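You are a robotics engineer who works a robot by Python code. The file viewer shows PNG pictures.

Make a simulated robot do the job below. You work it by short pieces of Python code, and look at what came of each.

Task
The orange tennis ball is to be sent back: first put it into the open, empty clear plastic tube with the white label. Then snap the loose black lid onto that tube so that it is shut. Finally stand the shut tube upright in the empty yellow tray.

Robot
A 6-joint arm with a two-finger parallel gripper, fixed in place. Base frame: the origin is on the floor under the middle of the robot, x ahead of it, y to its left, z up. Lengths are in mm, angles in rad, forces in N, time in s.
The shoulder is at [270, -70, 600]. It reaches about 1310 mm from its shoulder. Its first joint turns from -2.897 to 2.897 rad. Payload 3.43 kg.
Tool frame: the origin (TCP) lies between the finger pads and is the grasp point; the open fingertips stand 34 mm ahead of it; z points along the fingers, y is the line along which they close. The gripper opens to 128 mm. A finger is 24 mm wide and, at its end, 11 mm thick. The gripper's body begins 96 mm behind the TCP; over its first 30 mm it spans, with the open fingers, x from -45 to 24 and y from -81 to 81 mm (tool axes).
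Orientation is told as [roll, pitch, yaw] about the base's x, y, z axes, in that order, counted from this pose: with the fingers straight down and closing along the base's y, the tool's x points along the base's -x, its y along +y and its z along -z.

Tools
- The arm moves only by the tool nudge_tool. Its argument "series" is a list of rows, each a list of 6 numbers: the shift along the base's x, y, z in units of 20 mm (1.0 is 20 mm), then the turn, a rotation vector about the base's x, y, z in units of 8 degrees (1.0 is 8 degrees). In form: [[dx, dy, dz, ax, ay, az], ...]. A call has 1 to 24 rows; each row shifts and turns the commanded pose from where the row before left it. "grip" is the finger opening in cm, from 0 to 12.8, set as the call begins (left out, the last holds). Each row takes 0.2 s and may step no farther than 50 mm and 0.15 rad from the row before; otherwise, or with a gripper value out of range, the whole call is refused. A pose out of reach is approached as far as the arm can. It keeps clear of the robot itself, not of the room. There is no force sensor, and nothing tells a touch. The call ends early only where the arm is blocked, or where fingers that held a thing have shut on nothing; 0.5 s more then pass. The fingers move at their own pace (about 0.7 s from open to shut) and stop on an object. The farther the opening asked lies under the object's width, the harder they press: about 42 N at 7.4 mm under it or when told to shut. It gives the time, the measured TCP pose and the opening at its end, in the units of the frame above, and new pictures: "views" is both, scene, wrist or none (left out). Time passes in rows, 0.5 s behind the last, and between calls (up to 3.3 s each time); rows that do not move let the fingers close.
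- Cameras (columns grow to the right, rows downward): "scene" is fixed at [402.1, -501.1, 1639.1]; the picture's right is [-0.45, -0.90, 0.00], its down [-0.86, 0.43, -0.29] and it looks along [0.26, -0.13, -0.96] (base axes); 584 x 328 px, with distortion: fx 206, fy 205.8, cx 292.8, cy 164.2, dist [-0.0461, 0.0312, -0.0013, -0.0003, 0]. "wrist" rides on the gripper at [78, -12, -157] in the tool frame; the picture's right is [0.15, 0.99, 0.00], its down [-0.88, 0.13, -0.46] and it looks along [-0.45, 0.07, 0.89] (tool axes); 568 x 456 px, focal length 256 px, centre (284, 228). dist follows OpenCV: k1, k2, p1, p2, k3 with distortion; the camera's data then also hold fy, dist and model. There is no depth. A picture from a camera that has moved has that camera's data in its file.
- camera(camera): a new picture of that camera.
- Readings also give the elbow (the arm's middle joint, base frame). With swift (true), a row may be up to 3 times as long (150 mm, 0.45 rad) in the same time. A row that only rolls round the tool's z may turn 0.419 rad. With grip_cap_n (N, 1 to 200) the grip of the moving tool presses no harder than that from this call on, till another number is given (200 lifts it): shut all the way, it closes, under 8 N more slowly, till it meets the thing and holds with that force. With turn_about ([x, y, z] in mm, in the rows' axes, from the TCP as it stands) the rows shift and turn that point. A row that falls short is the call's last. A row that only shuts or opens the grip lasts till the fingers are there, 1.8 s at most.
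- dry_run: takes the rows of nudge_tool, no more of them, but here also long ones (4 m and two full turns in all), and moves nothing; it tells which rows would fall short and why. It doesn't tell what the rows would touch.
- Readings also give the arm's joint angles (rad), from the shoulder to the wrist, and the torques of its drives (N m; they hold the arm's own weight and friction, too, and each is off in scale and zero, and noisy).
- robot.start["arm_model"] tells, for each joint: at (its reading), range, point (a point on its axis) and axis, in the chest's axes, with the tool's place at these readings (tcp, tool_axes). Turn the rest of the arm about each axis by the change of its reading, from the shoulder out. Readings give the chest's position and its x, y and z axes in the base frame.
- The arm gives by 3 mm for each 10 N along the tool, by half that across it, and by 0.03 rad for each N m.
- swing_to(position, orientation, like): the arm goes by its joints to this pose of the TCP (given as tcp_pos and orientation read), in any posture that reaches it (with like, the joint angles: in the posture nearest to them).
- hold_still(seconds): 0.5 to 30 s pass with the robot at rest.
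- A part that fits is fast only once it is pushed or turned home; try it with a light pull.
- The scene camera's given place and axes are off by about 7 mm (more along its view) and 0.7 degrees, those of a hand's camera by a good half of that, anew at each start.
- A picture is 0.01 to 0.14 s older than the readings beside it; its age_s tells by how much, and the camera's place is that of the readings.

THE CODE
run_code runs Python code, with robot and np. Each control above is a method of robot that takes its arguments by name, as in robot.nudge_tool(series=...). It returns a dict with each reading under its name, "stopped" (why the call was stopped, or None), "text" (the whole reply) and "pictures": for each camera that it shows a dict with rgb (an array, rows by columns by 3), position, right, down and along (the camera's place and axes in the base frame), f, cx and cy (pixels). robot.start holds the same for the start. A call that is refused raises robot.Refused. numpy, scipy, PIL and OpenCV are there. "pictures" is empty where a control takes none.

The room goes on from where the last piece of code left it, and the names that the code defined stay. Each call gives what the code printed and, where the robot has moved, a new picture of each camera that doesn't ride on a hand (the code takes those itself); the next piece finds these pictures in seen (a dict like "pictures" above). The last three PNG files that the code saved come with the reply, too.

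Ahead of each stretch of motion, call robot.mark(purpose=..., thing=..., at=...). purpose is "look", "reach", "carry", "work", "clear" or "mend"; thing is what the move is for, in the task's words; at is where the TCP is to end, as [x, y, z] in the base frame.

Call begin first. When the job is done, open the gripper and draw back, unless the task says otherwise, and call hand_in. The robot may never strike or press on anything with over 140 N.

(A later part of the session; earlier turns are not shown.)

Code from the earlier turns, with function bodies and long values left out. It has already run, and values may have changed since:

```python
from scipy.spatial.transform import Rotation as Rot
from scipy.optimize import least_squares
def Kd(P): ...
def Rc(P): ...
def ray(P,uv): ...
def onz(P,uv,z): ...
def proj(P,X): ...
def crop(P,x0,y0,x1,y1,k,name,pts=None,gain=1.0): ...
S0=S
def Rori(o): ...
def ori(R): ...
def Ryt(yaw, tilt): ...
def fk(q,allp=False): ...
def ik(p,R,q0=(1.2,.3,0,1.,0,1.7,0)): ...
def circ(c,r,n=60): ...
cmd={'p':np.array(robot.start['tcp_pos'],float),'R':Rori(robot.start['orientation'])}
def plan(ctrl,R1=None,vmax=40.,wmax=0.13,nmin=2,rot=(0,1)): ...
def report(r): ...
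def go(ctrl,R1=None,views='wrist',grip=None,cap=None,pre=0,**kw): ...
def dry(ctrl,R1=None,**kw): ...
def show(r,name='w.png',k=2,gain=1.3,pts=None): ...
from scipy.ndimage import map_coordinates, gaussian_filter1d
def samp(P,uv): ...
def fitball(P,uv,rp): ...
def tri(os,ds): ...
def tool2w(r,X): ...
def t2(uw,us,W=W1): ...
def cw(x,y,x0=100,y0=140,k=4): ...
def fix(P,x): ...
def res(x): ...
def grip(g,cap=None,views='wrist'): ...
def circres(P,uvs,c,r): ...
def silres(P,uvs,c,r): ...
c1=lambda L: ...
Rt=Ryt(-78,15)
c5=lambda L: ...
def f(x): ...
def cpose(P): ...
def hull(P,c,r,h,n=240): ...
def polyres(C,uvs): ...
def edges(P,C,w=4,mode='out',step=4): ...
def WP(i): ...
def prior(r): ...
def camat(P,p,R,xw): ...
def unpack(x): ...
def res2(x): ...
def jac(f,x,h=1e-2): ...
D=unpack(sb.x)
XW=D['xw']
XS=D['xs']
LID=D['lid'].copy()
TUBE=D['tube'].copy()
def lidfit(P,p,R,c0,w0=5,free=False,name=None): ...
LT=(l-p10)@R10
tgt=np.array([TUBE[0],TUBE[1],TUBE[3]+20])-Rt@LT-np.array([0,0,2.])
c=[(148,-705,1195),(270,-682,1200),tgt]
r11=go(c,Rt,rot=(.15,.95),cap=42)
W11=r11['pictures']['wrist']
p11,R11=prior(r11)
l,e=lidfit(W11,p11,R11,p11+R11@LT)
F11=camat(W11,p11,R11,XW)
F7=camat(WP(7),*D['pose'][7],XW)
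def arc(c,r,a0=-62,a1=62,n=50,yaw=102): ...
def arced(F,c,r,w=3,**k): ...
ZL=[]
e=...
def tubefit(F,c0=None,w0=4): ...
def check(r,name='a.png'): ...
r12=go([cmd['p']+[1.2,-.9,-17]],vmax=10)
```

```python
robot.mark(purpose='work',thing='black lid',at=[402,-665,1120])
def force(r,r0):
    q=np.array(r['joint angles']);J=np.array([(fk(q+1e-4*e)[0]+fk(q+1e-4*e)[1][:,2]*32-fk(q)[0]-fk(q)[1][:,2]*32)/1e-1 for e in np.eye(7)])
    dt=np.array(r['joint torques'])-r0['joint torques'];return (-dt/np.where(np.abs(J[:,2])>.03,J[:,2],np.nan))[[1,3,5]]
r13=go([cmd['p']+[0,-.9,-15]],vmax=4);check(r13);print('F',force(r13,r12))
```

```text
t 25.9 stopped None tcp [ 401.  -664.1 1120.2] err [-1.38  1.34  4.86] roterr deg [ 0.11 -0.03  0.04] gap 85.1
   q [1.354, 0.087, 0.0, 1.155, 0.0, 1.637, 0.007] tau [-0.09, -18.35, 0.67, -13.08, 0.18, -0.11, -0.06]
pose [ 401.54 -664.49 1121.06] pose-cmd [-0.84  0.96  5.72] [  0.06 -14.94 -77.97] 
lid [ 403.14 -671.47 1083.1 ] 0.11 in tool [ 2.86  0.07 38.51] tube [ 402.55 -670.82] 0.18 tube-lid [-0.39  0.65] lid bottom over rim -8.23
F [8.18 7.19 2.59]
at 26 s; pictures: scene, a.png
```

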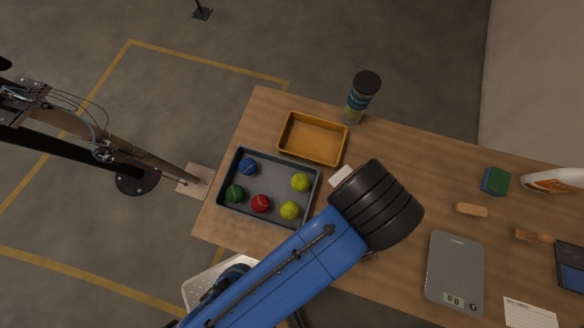

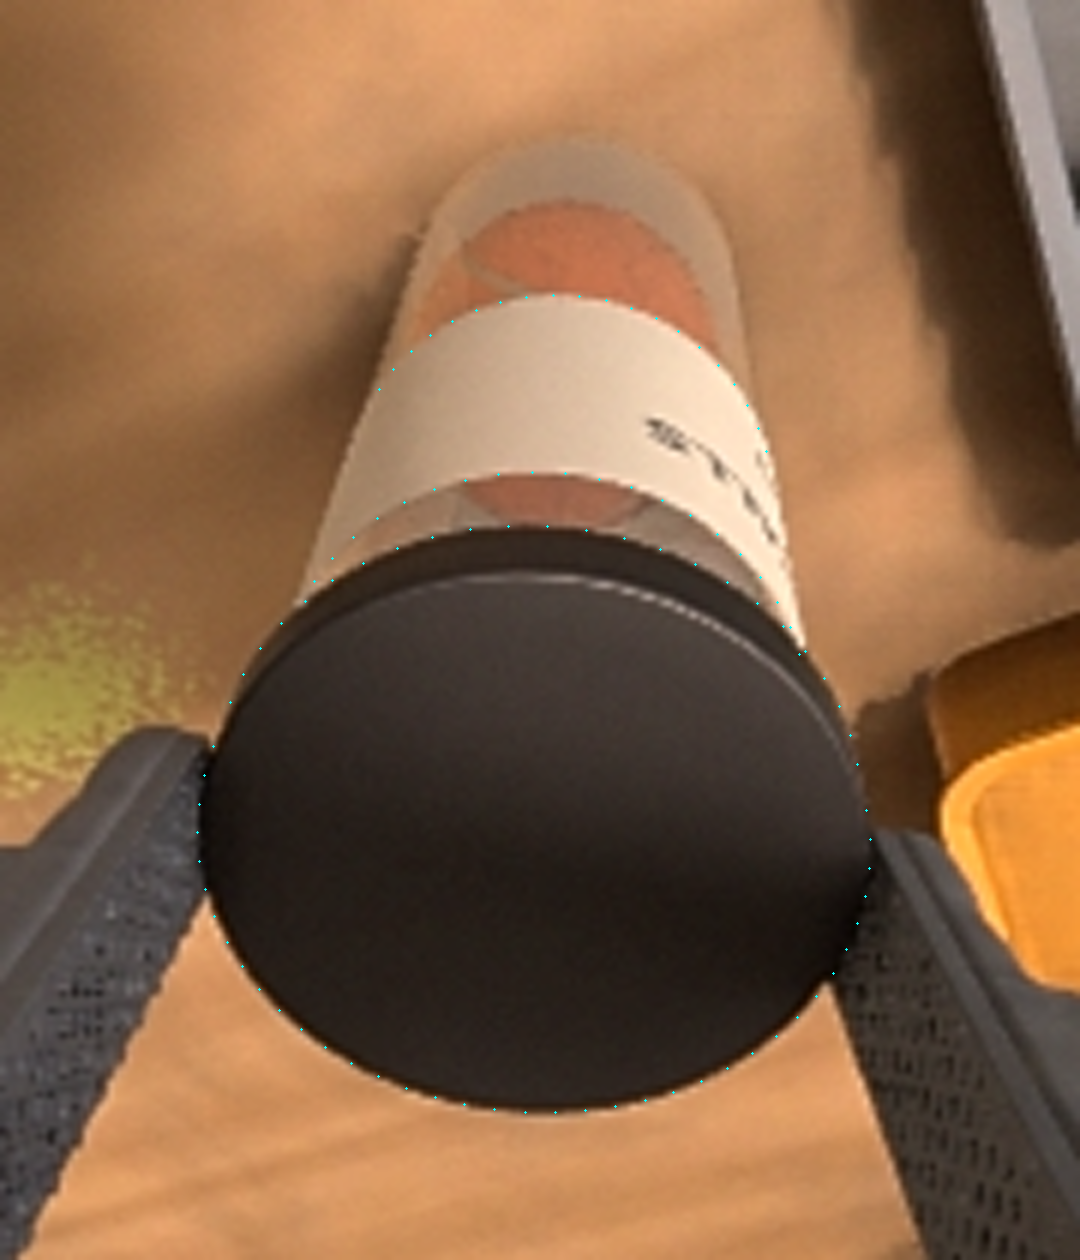

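```python
r14=go([cmd['p']+[0,-.3,-9]],vmax=4);check(r14);print('F',force(r14,r12))
```

```text
t 27.0 stopped None tcp [ 400.5 -662.2 1118.5] err [-1.88  3.54 12.16] roterr deg [-0.32 -0.18 -0.06] gap 85.1
   q [1.354, 0.082, 0.0, 1.168, 0.0, 1.623, 0.005] tau [0.29, -6.06, 0.82, -1.51, -0.07, 1.42, -0.03]
pose [ 400.47 -662.4  1118.96] pose-cmd [-1.91  3.35 12.63] [  0.04 -15.35 -78.01] 
lid [ 402.09 -669.55 1081.17] 0.12 in tool [ 2.93  0.08 38.39] tube [ 401.67 -668.85] 0.2 tube-lid [-0.22  0.7 ] lid bottom over rim -10.17
F [28.15 29.23 22.9 ]
at 27 s; pictures: scene, a.png
```

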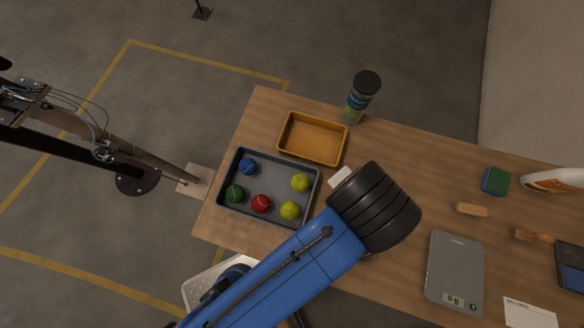

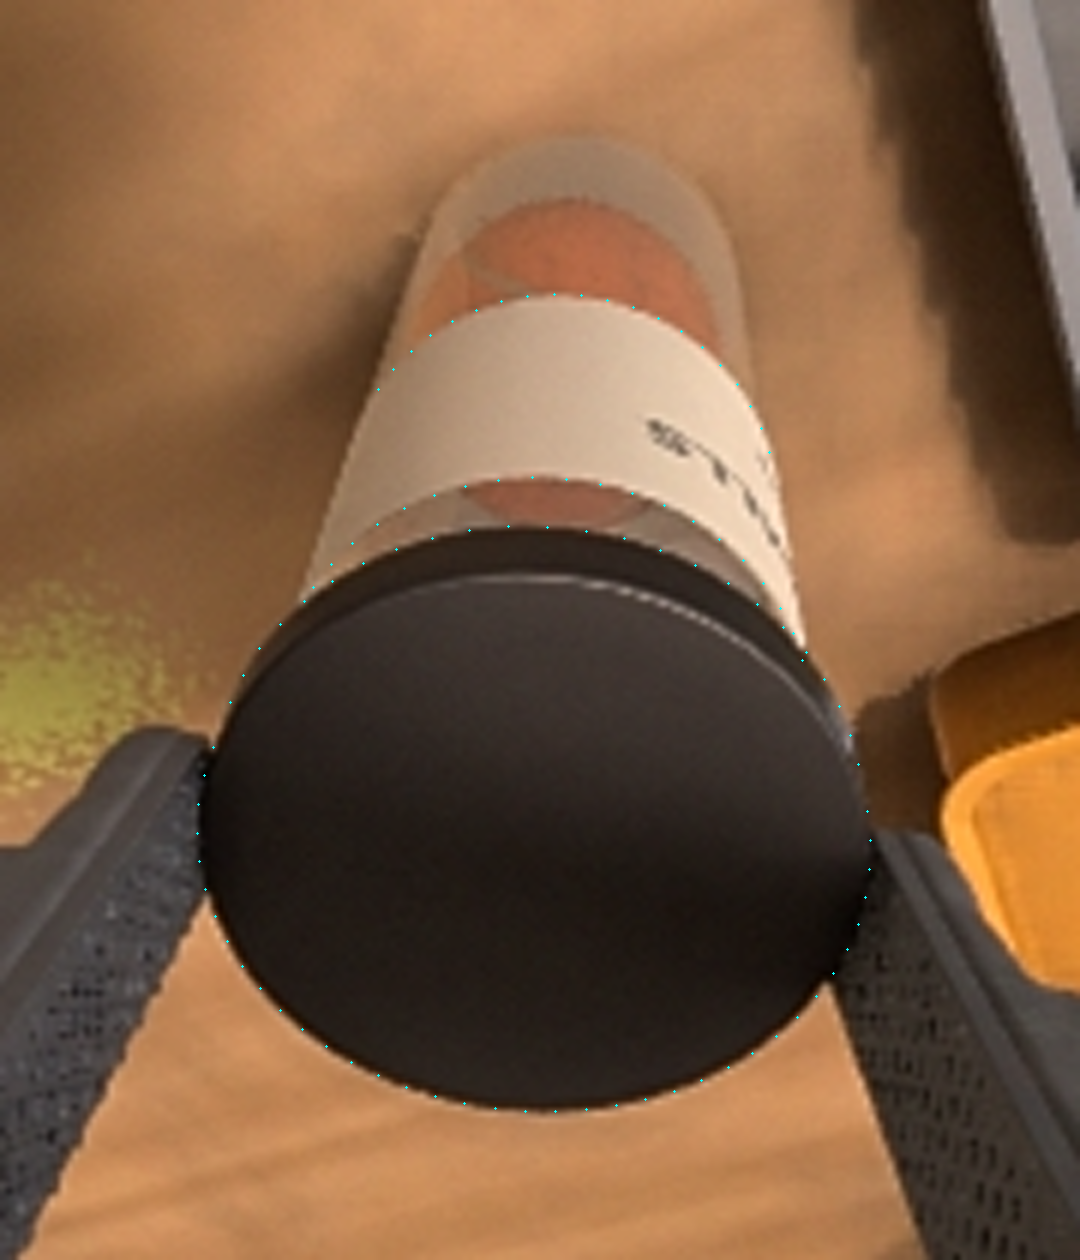

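```python
r15=go([cmd['p']+[.1,-.7,-4]],vmax=4);check(r15);print('F',force(r15,r12))
def prof(r):
    P=r['pictures']['wrist'];t=np.arange(75,160,.1);v=np.mean([samp(P,np.c_[np.full(len(t),u),t]) for u in range(279,285)],0)
    g=np.linalg.norm(gaussian_filter1d(v,5,axis=0,order=1),axis=1)
    from scipy.signal import find_peaks
    i,_=find_peaks(g,height=2);return t[i]
for r in (r12,r13,r14,r15):print(prof(r))
```

```text
t 27.6 stopped None tcp [ 400.9 -661.8 1118.5] err [-1.58  4.64 16.16] roterr deg [-0.4  -0.09  0.02] gap 85.1
   q [1.353, 0.08, 0.0, 1.171, -0.002, 1.62, 0.007] tau [0.08, -1.93, 0.6, 2.24, 0.37, 2.23, -0.02]
pose [ 400.96 -662.91 1119.53] pose-cmd [-1.52  3.53 17.19] [ -0.1  -15.45 -77.98] 
lid [ 402.5  -670.17 1081.73] 0.11 in tool [ 2.92  0.06 38.41] tube [ 402.02 -669.66] 0.18 tube-lid [-0.28  0.51] lid bottom over rim -9.61
F [34.88 36.34 33.44]
[107.2 134.8 147.5 155.2 156.7]
[108.6 138.5 147.4 155.2 156.7]
[108.7 139.2 147.5 155.3 156.7]
[108.5 139.  147.5 155.3 156.7]
at 28 s; pictures: scene, a.png
```

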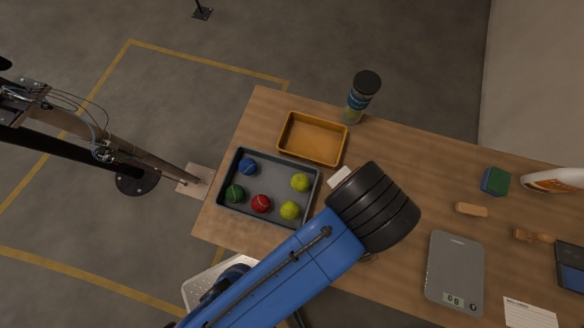

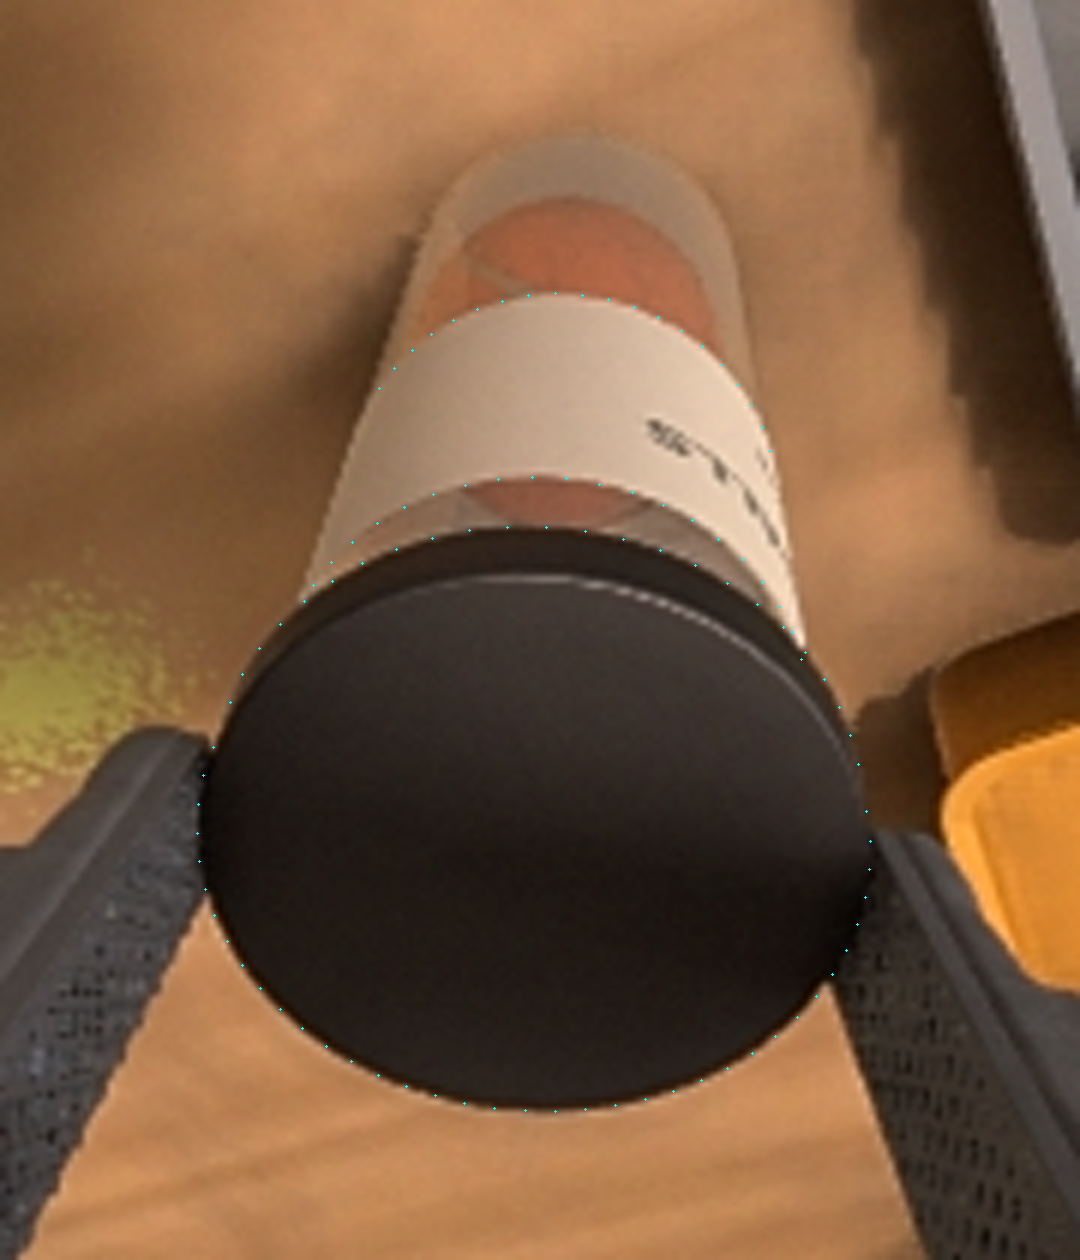

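```python
tgt=cmd['p']+[0,1.5,29]
robot.mark(purpose='work',thing='black lid',at=tgt.round().tolist())
r16=go([tgt],vmax=10);check(r16);print('F',force(r16,r12));print(prof(r16));show(r16)
```

```text
t 29.1 stopped None tcp [ 402.7 -666.1 1132.3] err [ 0.22 -1.16  0.96] roterr deg [ 0.27 -0.23  0.09] gap 85.1
   q [1.354, 0.099, 0.0, 1.114, 0.002, 1.667, 0.007] tau [-0.09, -24.69, 0.67, -17.05, -0.14, -0.42, -0.02]
pose [ 402.99 -666.45 1132.24] pose-cmd [ 0.51 -1.5   0.9 ] [  0.21 -14.82 -78.05] 
lid [ 404.71 -673.63 1093.77] 0.1 in tool [ 2.7   0.05 39.08] tube [ 400.43 -673.6 ] 0.87 tube-lid [-4.08  0.03] lid bottom over rim 2.43
F [-2.13 -0.45 -1.64]
[108.5 139.  147.5 155.3 156.7]
at 29 s; pictures: scene, a.png, w.png
```

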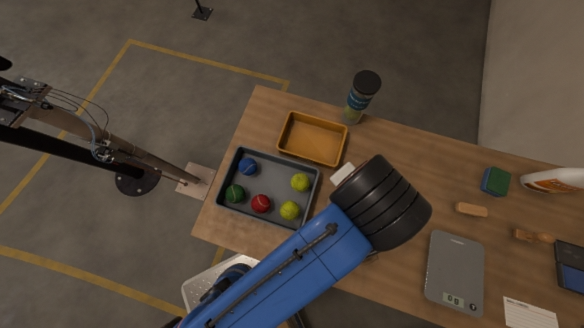

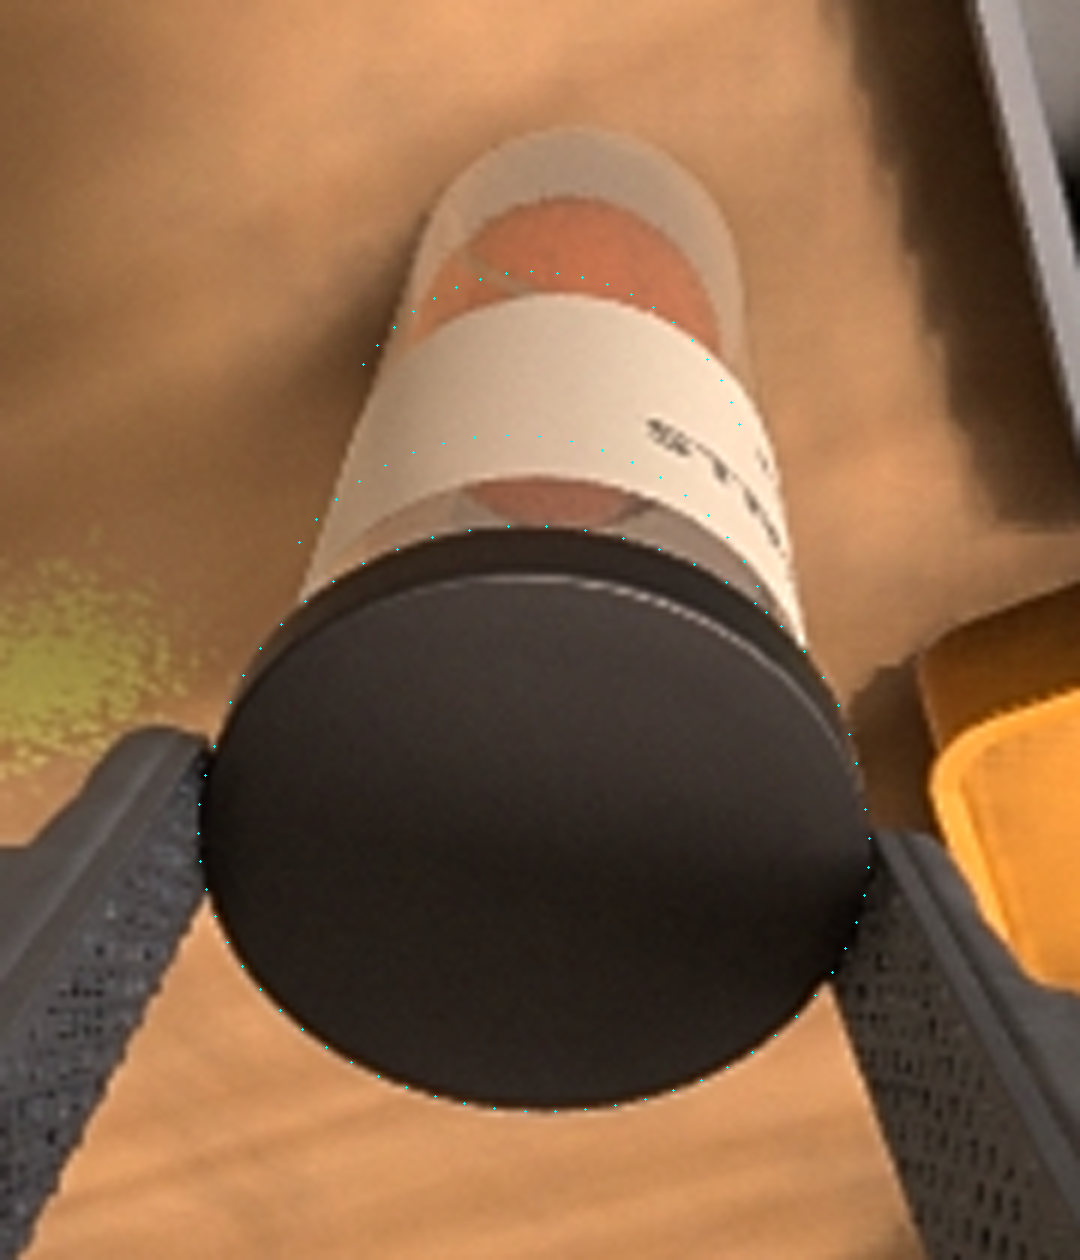

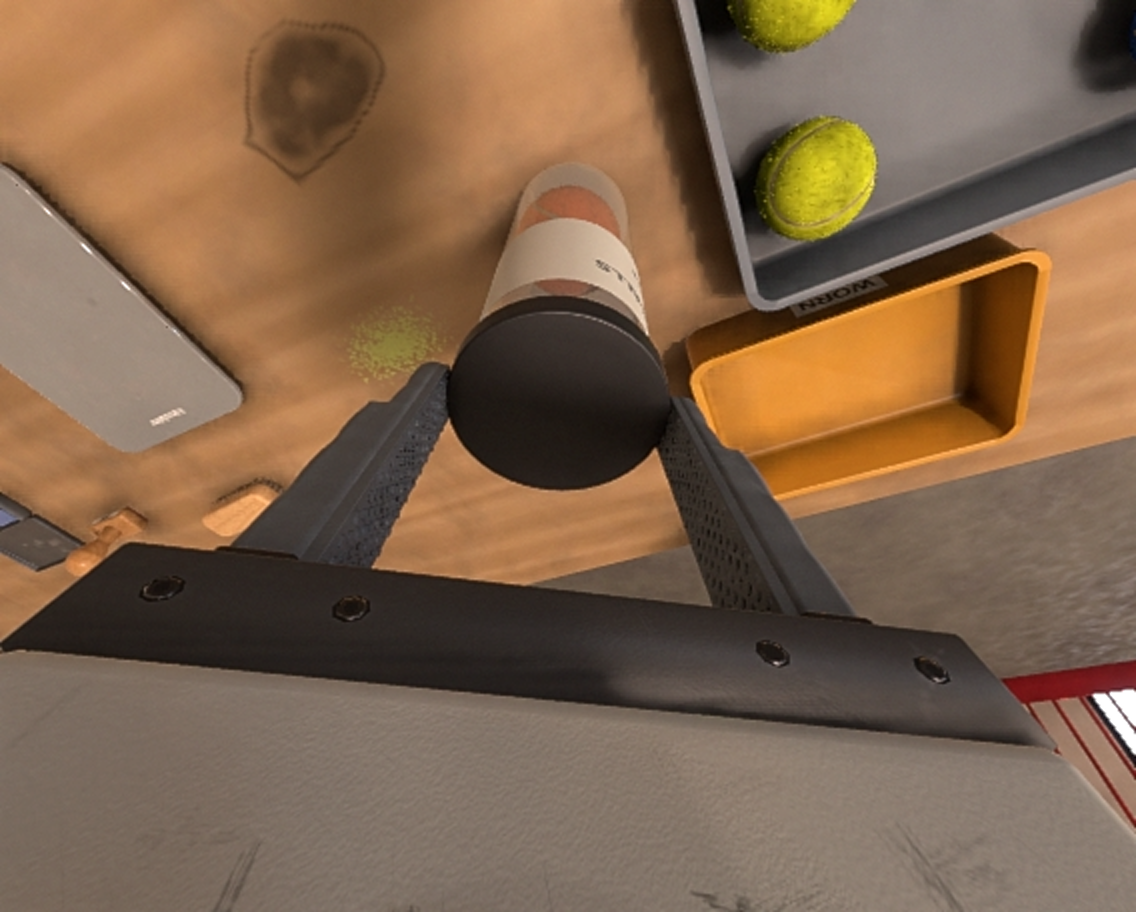

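```python
F1=camat(WP(1),*D['pose'][1],XW);F5=camat(WP(5),*D['pose'][5],XW);FS=fix(S0,XS)
for nm,u1,u5,us in [('grey',cw(410,335),(379,135),cw(782,240,220,140,8)),('ya',cw(328,425),(346.5,171),cw(592,955,270,60,9)),('yb',cw(858,322),(506,113),cw(66,788,270,60,9)),('yc',cw(925,570),(497,199),cw(186,463,270,60,9))]:
    print(nm,tri([F1['position'],F5['position'],FS['position']],[ray(F1,u1),ray(F5,u5),ray(FS,us)]))
p15,R15=prior(r15);TB=(np.array([402.3,-669.9,879.3])-p15)@R15;print('tube bottom in tool',TB)
Rm_=Ryt(-61,17.5)
c=[(402,-666,1200),(412,-672,1200),(480,-690,1193),(622,-694,1186)]
rows,X,_=plan(c,Rm_,vmax=24,rot=(.15,1));R=cmd['R']
for row,p in zip(rows,X[1:]):
    R=Rot.from_rotvec(row[3:]*np.radians(8)).as_matrix()@R;b=p+R@TB
    print(p,'bottom',b,'to grey',round((b[:2]-[375,-515])@[-.684,-.729]-43,1),'in yellow',round((b[:2]-[524,-728])@[.705,-.709]-41,1),ik(p,R)[0][[3,5]])
print(robot.dry_run(series=rows.tolist())['text'])
```

```text
grey (array([ 538.27, -659.75,  935.57]), [0.4, 1.0, 1.4])
ya (array([ 522.9 , -724.82,  935.75]), [1.0, 2.9, 2.6])
yb (array([ 677.11, -571.7 ,  936.85]), [0.8, 0.8, 1.5])
yc (array([ 784.47, -679.65,  937.83]), [1.7, 1.9, 1.4])
tube bottom in tool [ 57.15   0.27 233.44]
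[ 402.47 -665.04 1136.49] bottom [ 403.82 -670.08  896.21] to grey 50.3 in yellow -166.8 [1.1  1.67]
[ 402.89 -665.54 1151.94] bottom [ 404.24 -670.58  911.66] to grey 50.4 in yellow -166.1 [1.04 1.71]
[ 406.95 -667.49 1174.06] bottom [ 408.37 -672.67  933.79] to grey 49.1 in yellow -161.7 [0.95 1.77]
[ 422.18 -672.1  1189.29] bottom [ 424.13 -678.2   949.04] to grey 42.4 in yellow -146.7 [0.87 1.82]
[ 443.85 -676.9  1193.51] bottom [ 446.36 -683.92  953.29] to grey 31.3 in yellow -127.0 [0.82 1.83]
[ 466.17 -680.82 1193.96] bottom [ 469.28 -688.74  953.78] to grey 19.2 in yellow -107.4 [0.79 1.84]
[ 488.61 -684.05 1193.24] bottom [ 492.33 -692.85  953.1 ] to grey 6.4 in yellow -88.3 [0.76 1.84]
[ 511.1  -686.74 1192.11] bottom [ 515.46 -696.4   952.  ] to grey -6.8 in yellow -69.4 [0.73 1.85]
[ 533.63 -688.96 1190.83] bottom [ 538.65 -699.46  950.77] to grey -20.5 in yellow -50.9 [0.7  1.85]
[ 556.2  -690.77 1189.52] bottom [ 561.91 -702.09  949.52] to grey -34.5 in yellow -32.6 [0.67 1.85]
[ 578.8  -692.2  1188.25] bottom [ 585.22 -704.33  948.31] to grey -48.8 in yellow -14.6 [0.63 1.86]
[ 601.42 -693.29 1187.04] bottom [ 608.58 -706.19  947.16] to grey -63.4 in yellow 3.2 [0.59 1.87]
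[ 616.85 -693.85 1186.26] bottom [ 624.53 -707.27  946.42] to grey -73.5 in yellow 15.2 [0.55 1.88]
[ 622. -694. 1186.] bottom [ 629.85 -707.59  946.18] to grey -76.9 in yellow 19.2 [0.54 1.88]
every row is in reach
at 29 s; pictures: scene
```

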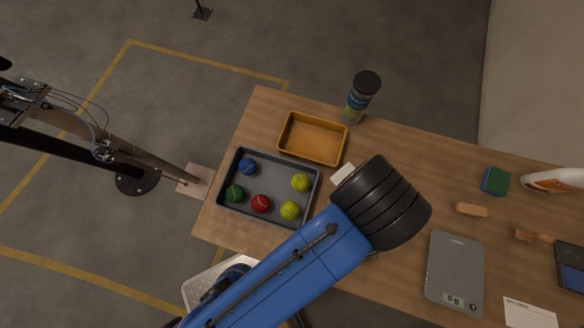

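```python
c=[(402,-666,1203),(412,-672,1204),(480,-690,1197),(622,-694,1190)]
rows,X,_=plan(c,Rm_,vmax=24,rot=(.15,1));txt=robot.dry_run(series=rows.tolist())['text'];print(txt)
assert 'every row is in reach' in txt
robot.mark(purpose='carry',thing='shut tube',at=[648,-697,1122])
r17=go(c,Rm_,vmax=24,rot=(.15,1));print(prof(r17));p17,R17=prior(r17);F17=camat(r17['pictures']['wrist'],p17,R17,XW)
print(p17,p17+R17@TB)
show(r17,pts=proj(F17,circ((651,-702,882),38)))
```

```text
every row is in reach
t 32.4 stopped None tcp [ 620.8 -691.3 1190.9] err [-1.2  2.7  0.9] roterr deg [ 0.3  -0.02  0.15] gap 85.1
   q [1.058, 0.412, 0.0, 0.52, 0.0, 1.904, 0.007] tau [1.01, -37.04, 0.97, -13.96, -0.06, -0.57, -0.05]
[ 91.5 108.5 139.  147.5 155.3]
[ 621.07 -691.45 1190.83] [ 628.94 -704.44  950.97]
at 32 s; pictures: scene, w.png
```

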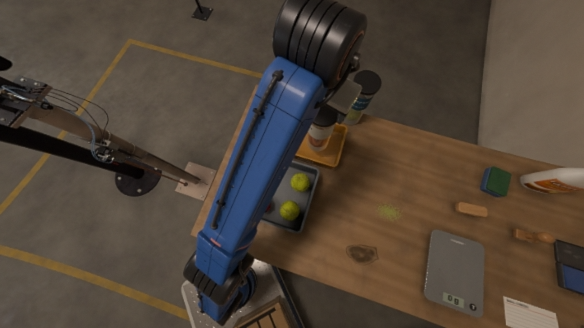

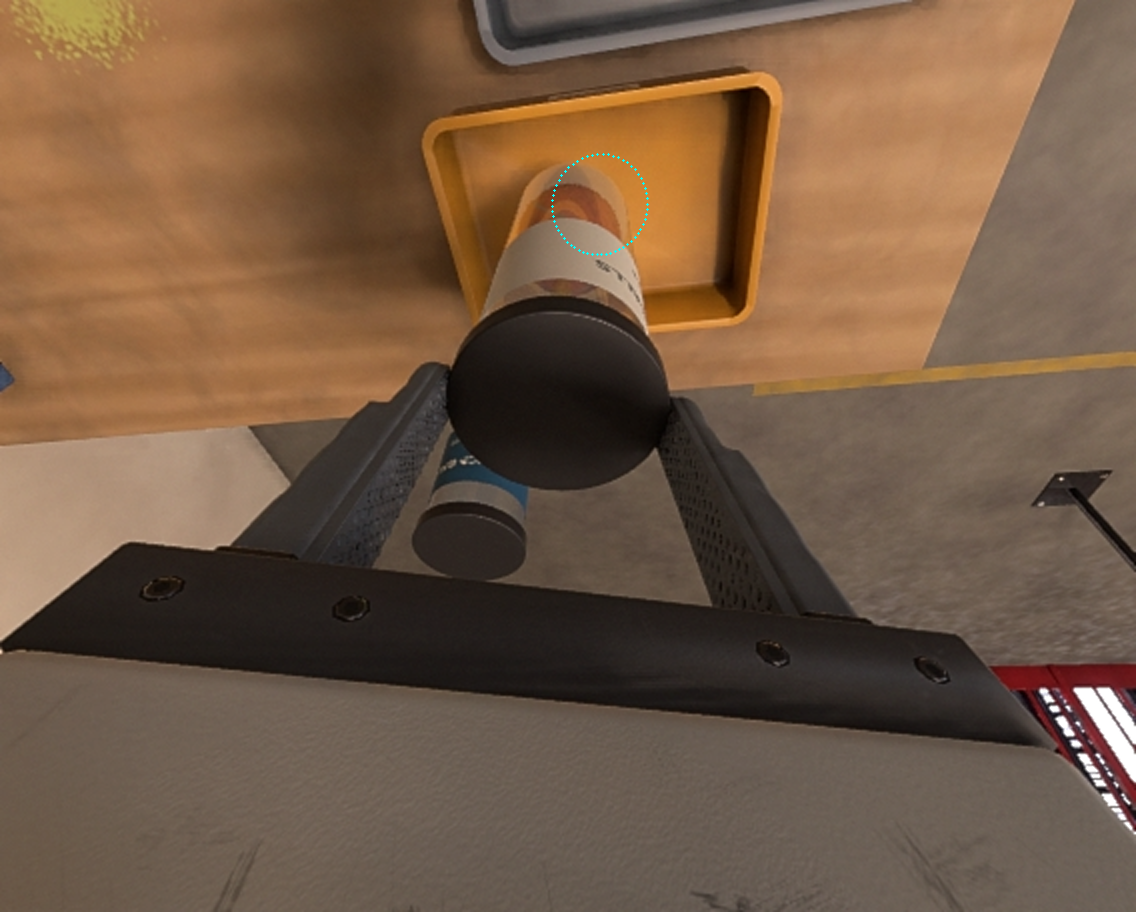

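```python
Rf=Ryt(-60,15.55)
tgt=np.array([650,-702,882.3])-Rf@TB-[0,0,2.3];print(tgt)
rows,X,_=plan([(640,-697,1165),tgt+[0,0,7]],Rf,vmax=20,rot=(.2,1))
rows=np.r_[rows,[[0,0,-3/20,0,0,0],[0,0,-2.5/20,0,0,0],[0,0,-1.5/20,0,0,0]]];print(rows[:,:3]*20)
txt=robot.dry_run(series=rows.tolist())['text'];assert 'every row is in reach' in txt,txt
r18=robot.nudge_tool(series=rows.tolist(),views='wrist');cmd['p']=tgt;cmd['R']=Rf;report(r18)
p18,R18=prior(r18);print(p18,p18-tgt,p18+R18@TB,np.degrees(ori(R18)),prof(r18));show(r18)
```

```text
[ 646.   -695.62 1120.22]
[[  2.29  -0.37  -3.31]
 [  6.17  -0.88 -10.39]
 [  7.19  -0.69 -16.24]
 [  5.17  -0.07 -17.01]
 [  2.51   0.26 -11.86]
 [  0.67   0.13  -3.98]
 [  0.     0.    -3.  ]
 [  0.     0.    -2.5 ]
 [  0.     0.    -1.5 ]]
t 34.5 stopped None tcp [ 644.5 -694.3 1123.9] err [-1.5   1.32  3.68] roterr deg [-0.02 -0.27  0.24] gap 85.1
   q [1.03, 0.34, 0.0, 0.798, 0.0, 1.726, 0.014] tau [1.32, -31.12, 0.48, -13.48, -0.29, 0.1, -0.1]
[ 645.98 -694.68 1124.17] [-0.02  0.94  3.95] [ 651.22 -701.19  883.98] [  0.24 -15.72 -59.89] [ 91.4 108.5 139.  147.5 155.3 156.8]
at 35 s; pictures: scene, w.png
```

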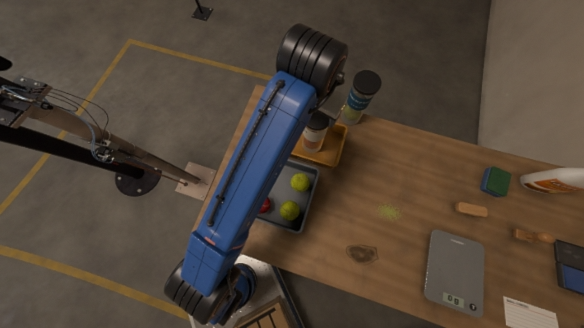

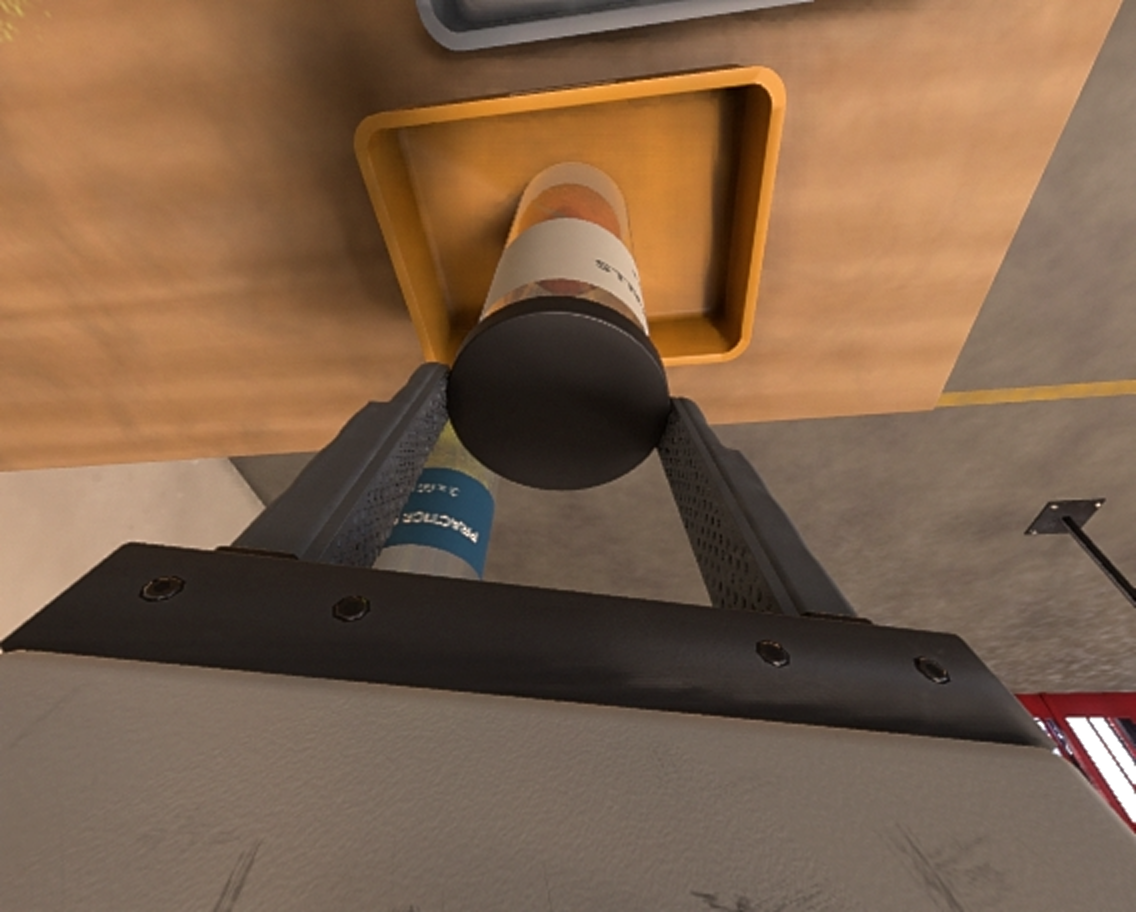

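```python
end=[545,-530,1200]
robot.mark(purpose='clear',thing='shut tube',at=end)
r19=grip(12.0)
c=[(636,-679,1185),end]
dry(c,vmax=35)
r20=go(c,vmax=35);show(r20)
S1=robot.camera(camera='scene')['pictures']['scene']
crop(S1,190,50,430,300,5,'a.png',None,1.3)
```

```text
t 35.3 stopped None tcp [ 646.5 -695.  1122.4] err [0.5  0.62 2.18] roterr deg [ 0.08 -0.21  0.24] gap 119.7
   q [1.03, 0.34, 0.0, 0.805, 0.0, 1.723, 0.014] tau [0.11, -35.39, 0.83, -15.53, -0.06, -0.4, -0.04]
9 rows
[[646.0, -696.0, 1120.0], [645.0, -693.0, 1127.0], [638.0, -683.0, 1145.0], [625.0, -661.0, 1164.0], [609.0, -636.0, 1177.0], [593.0, -609.0, 1186.0], [577.0, -582.0, 1192.0], [560.0, -555.0, 1197.0], [549.0, -536.0, 1199.0], [545.0, -530.0, 1200.0]]
every row is in reach
t 37.5 stopped None tcp [ 544.8 -530.3 1199.1] err [-0.2 -0.3 -0.9] roterr deg [ 0.08 -0.21  0.24] gap 119.7
   q [1.031, 0.024, 0.0, 1.049, 0.0, 1.792, 0.012] tau [-0.08, -18.29, 0.62, -15.23, -0.15, -0.34, 0.01]
at 38 s; pictures: scene, w.png, a.png
```

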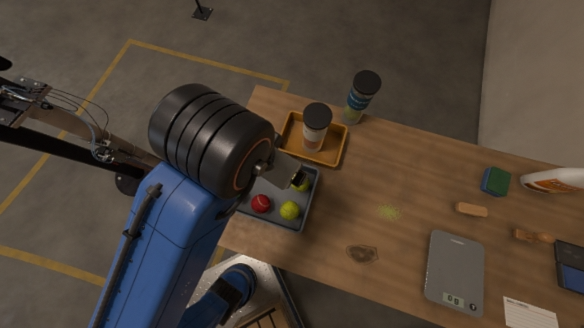

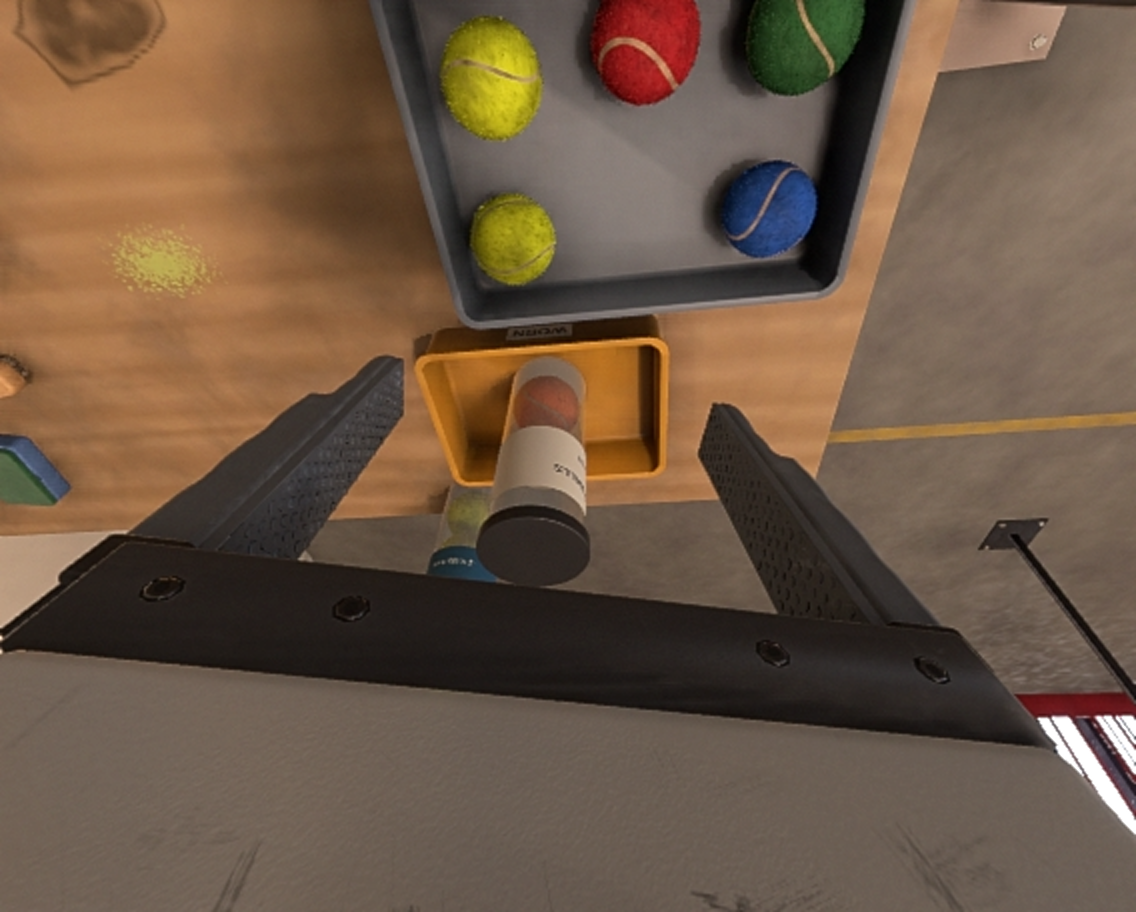

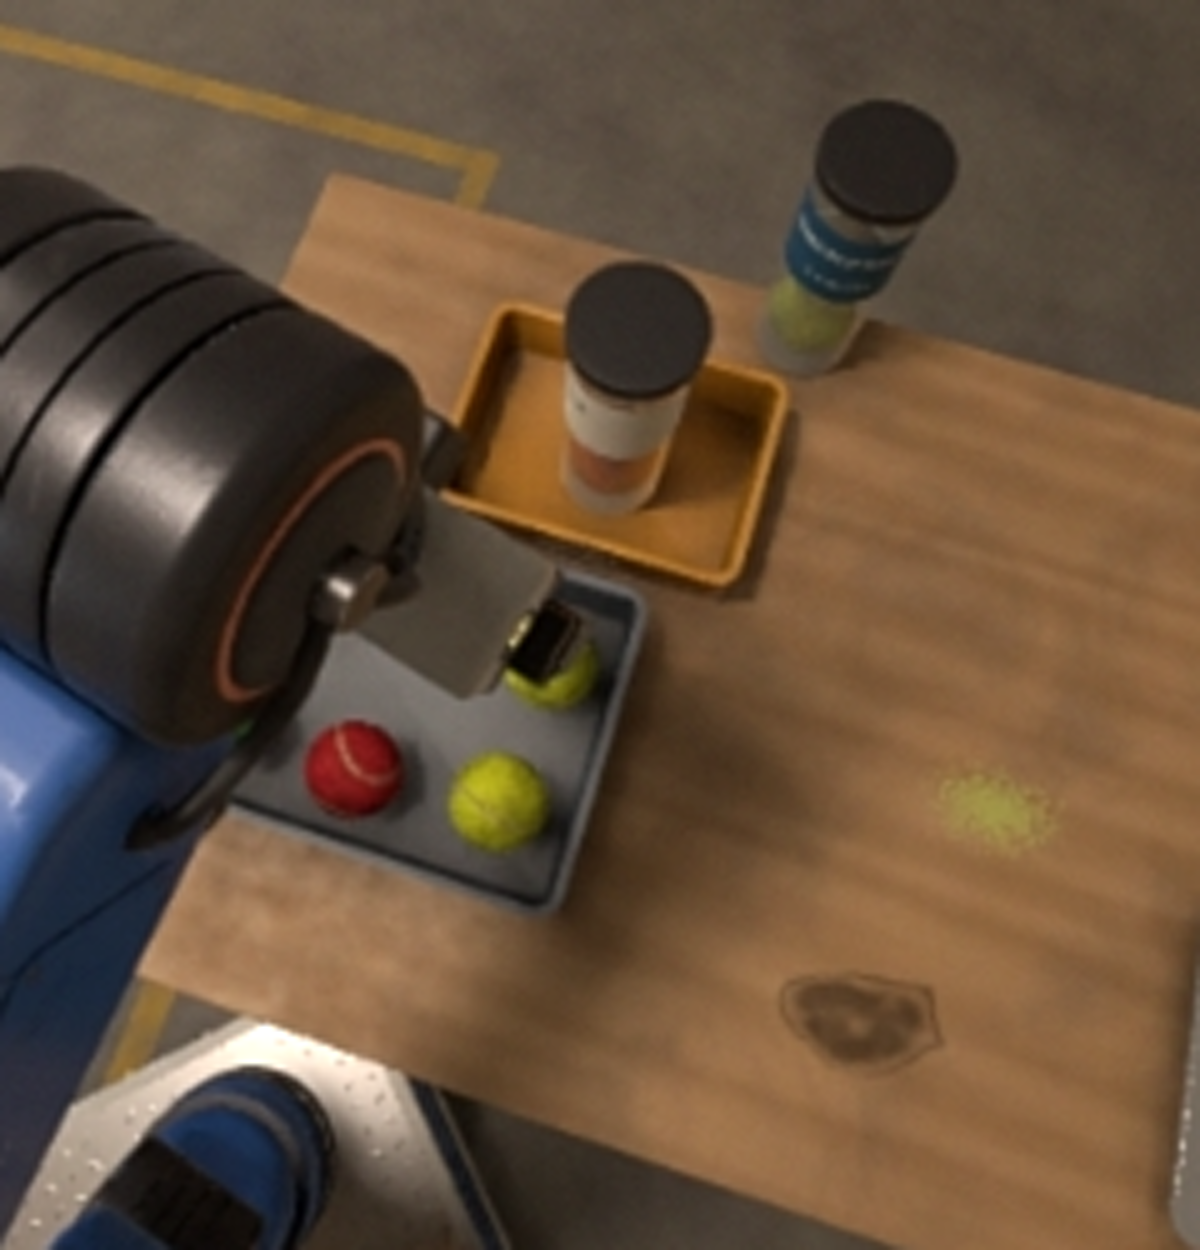

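Request:
hand_in()

```text
Handed in.
```

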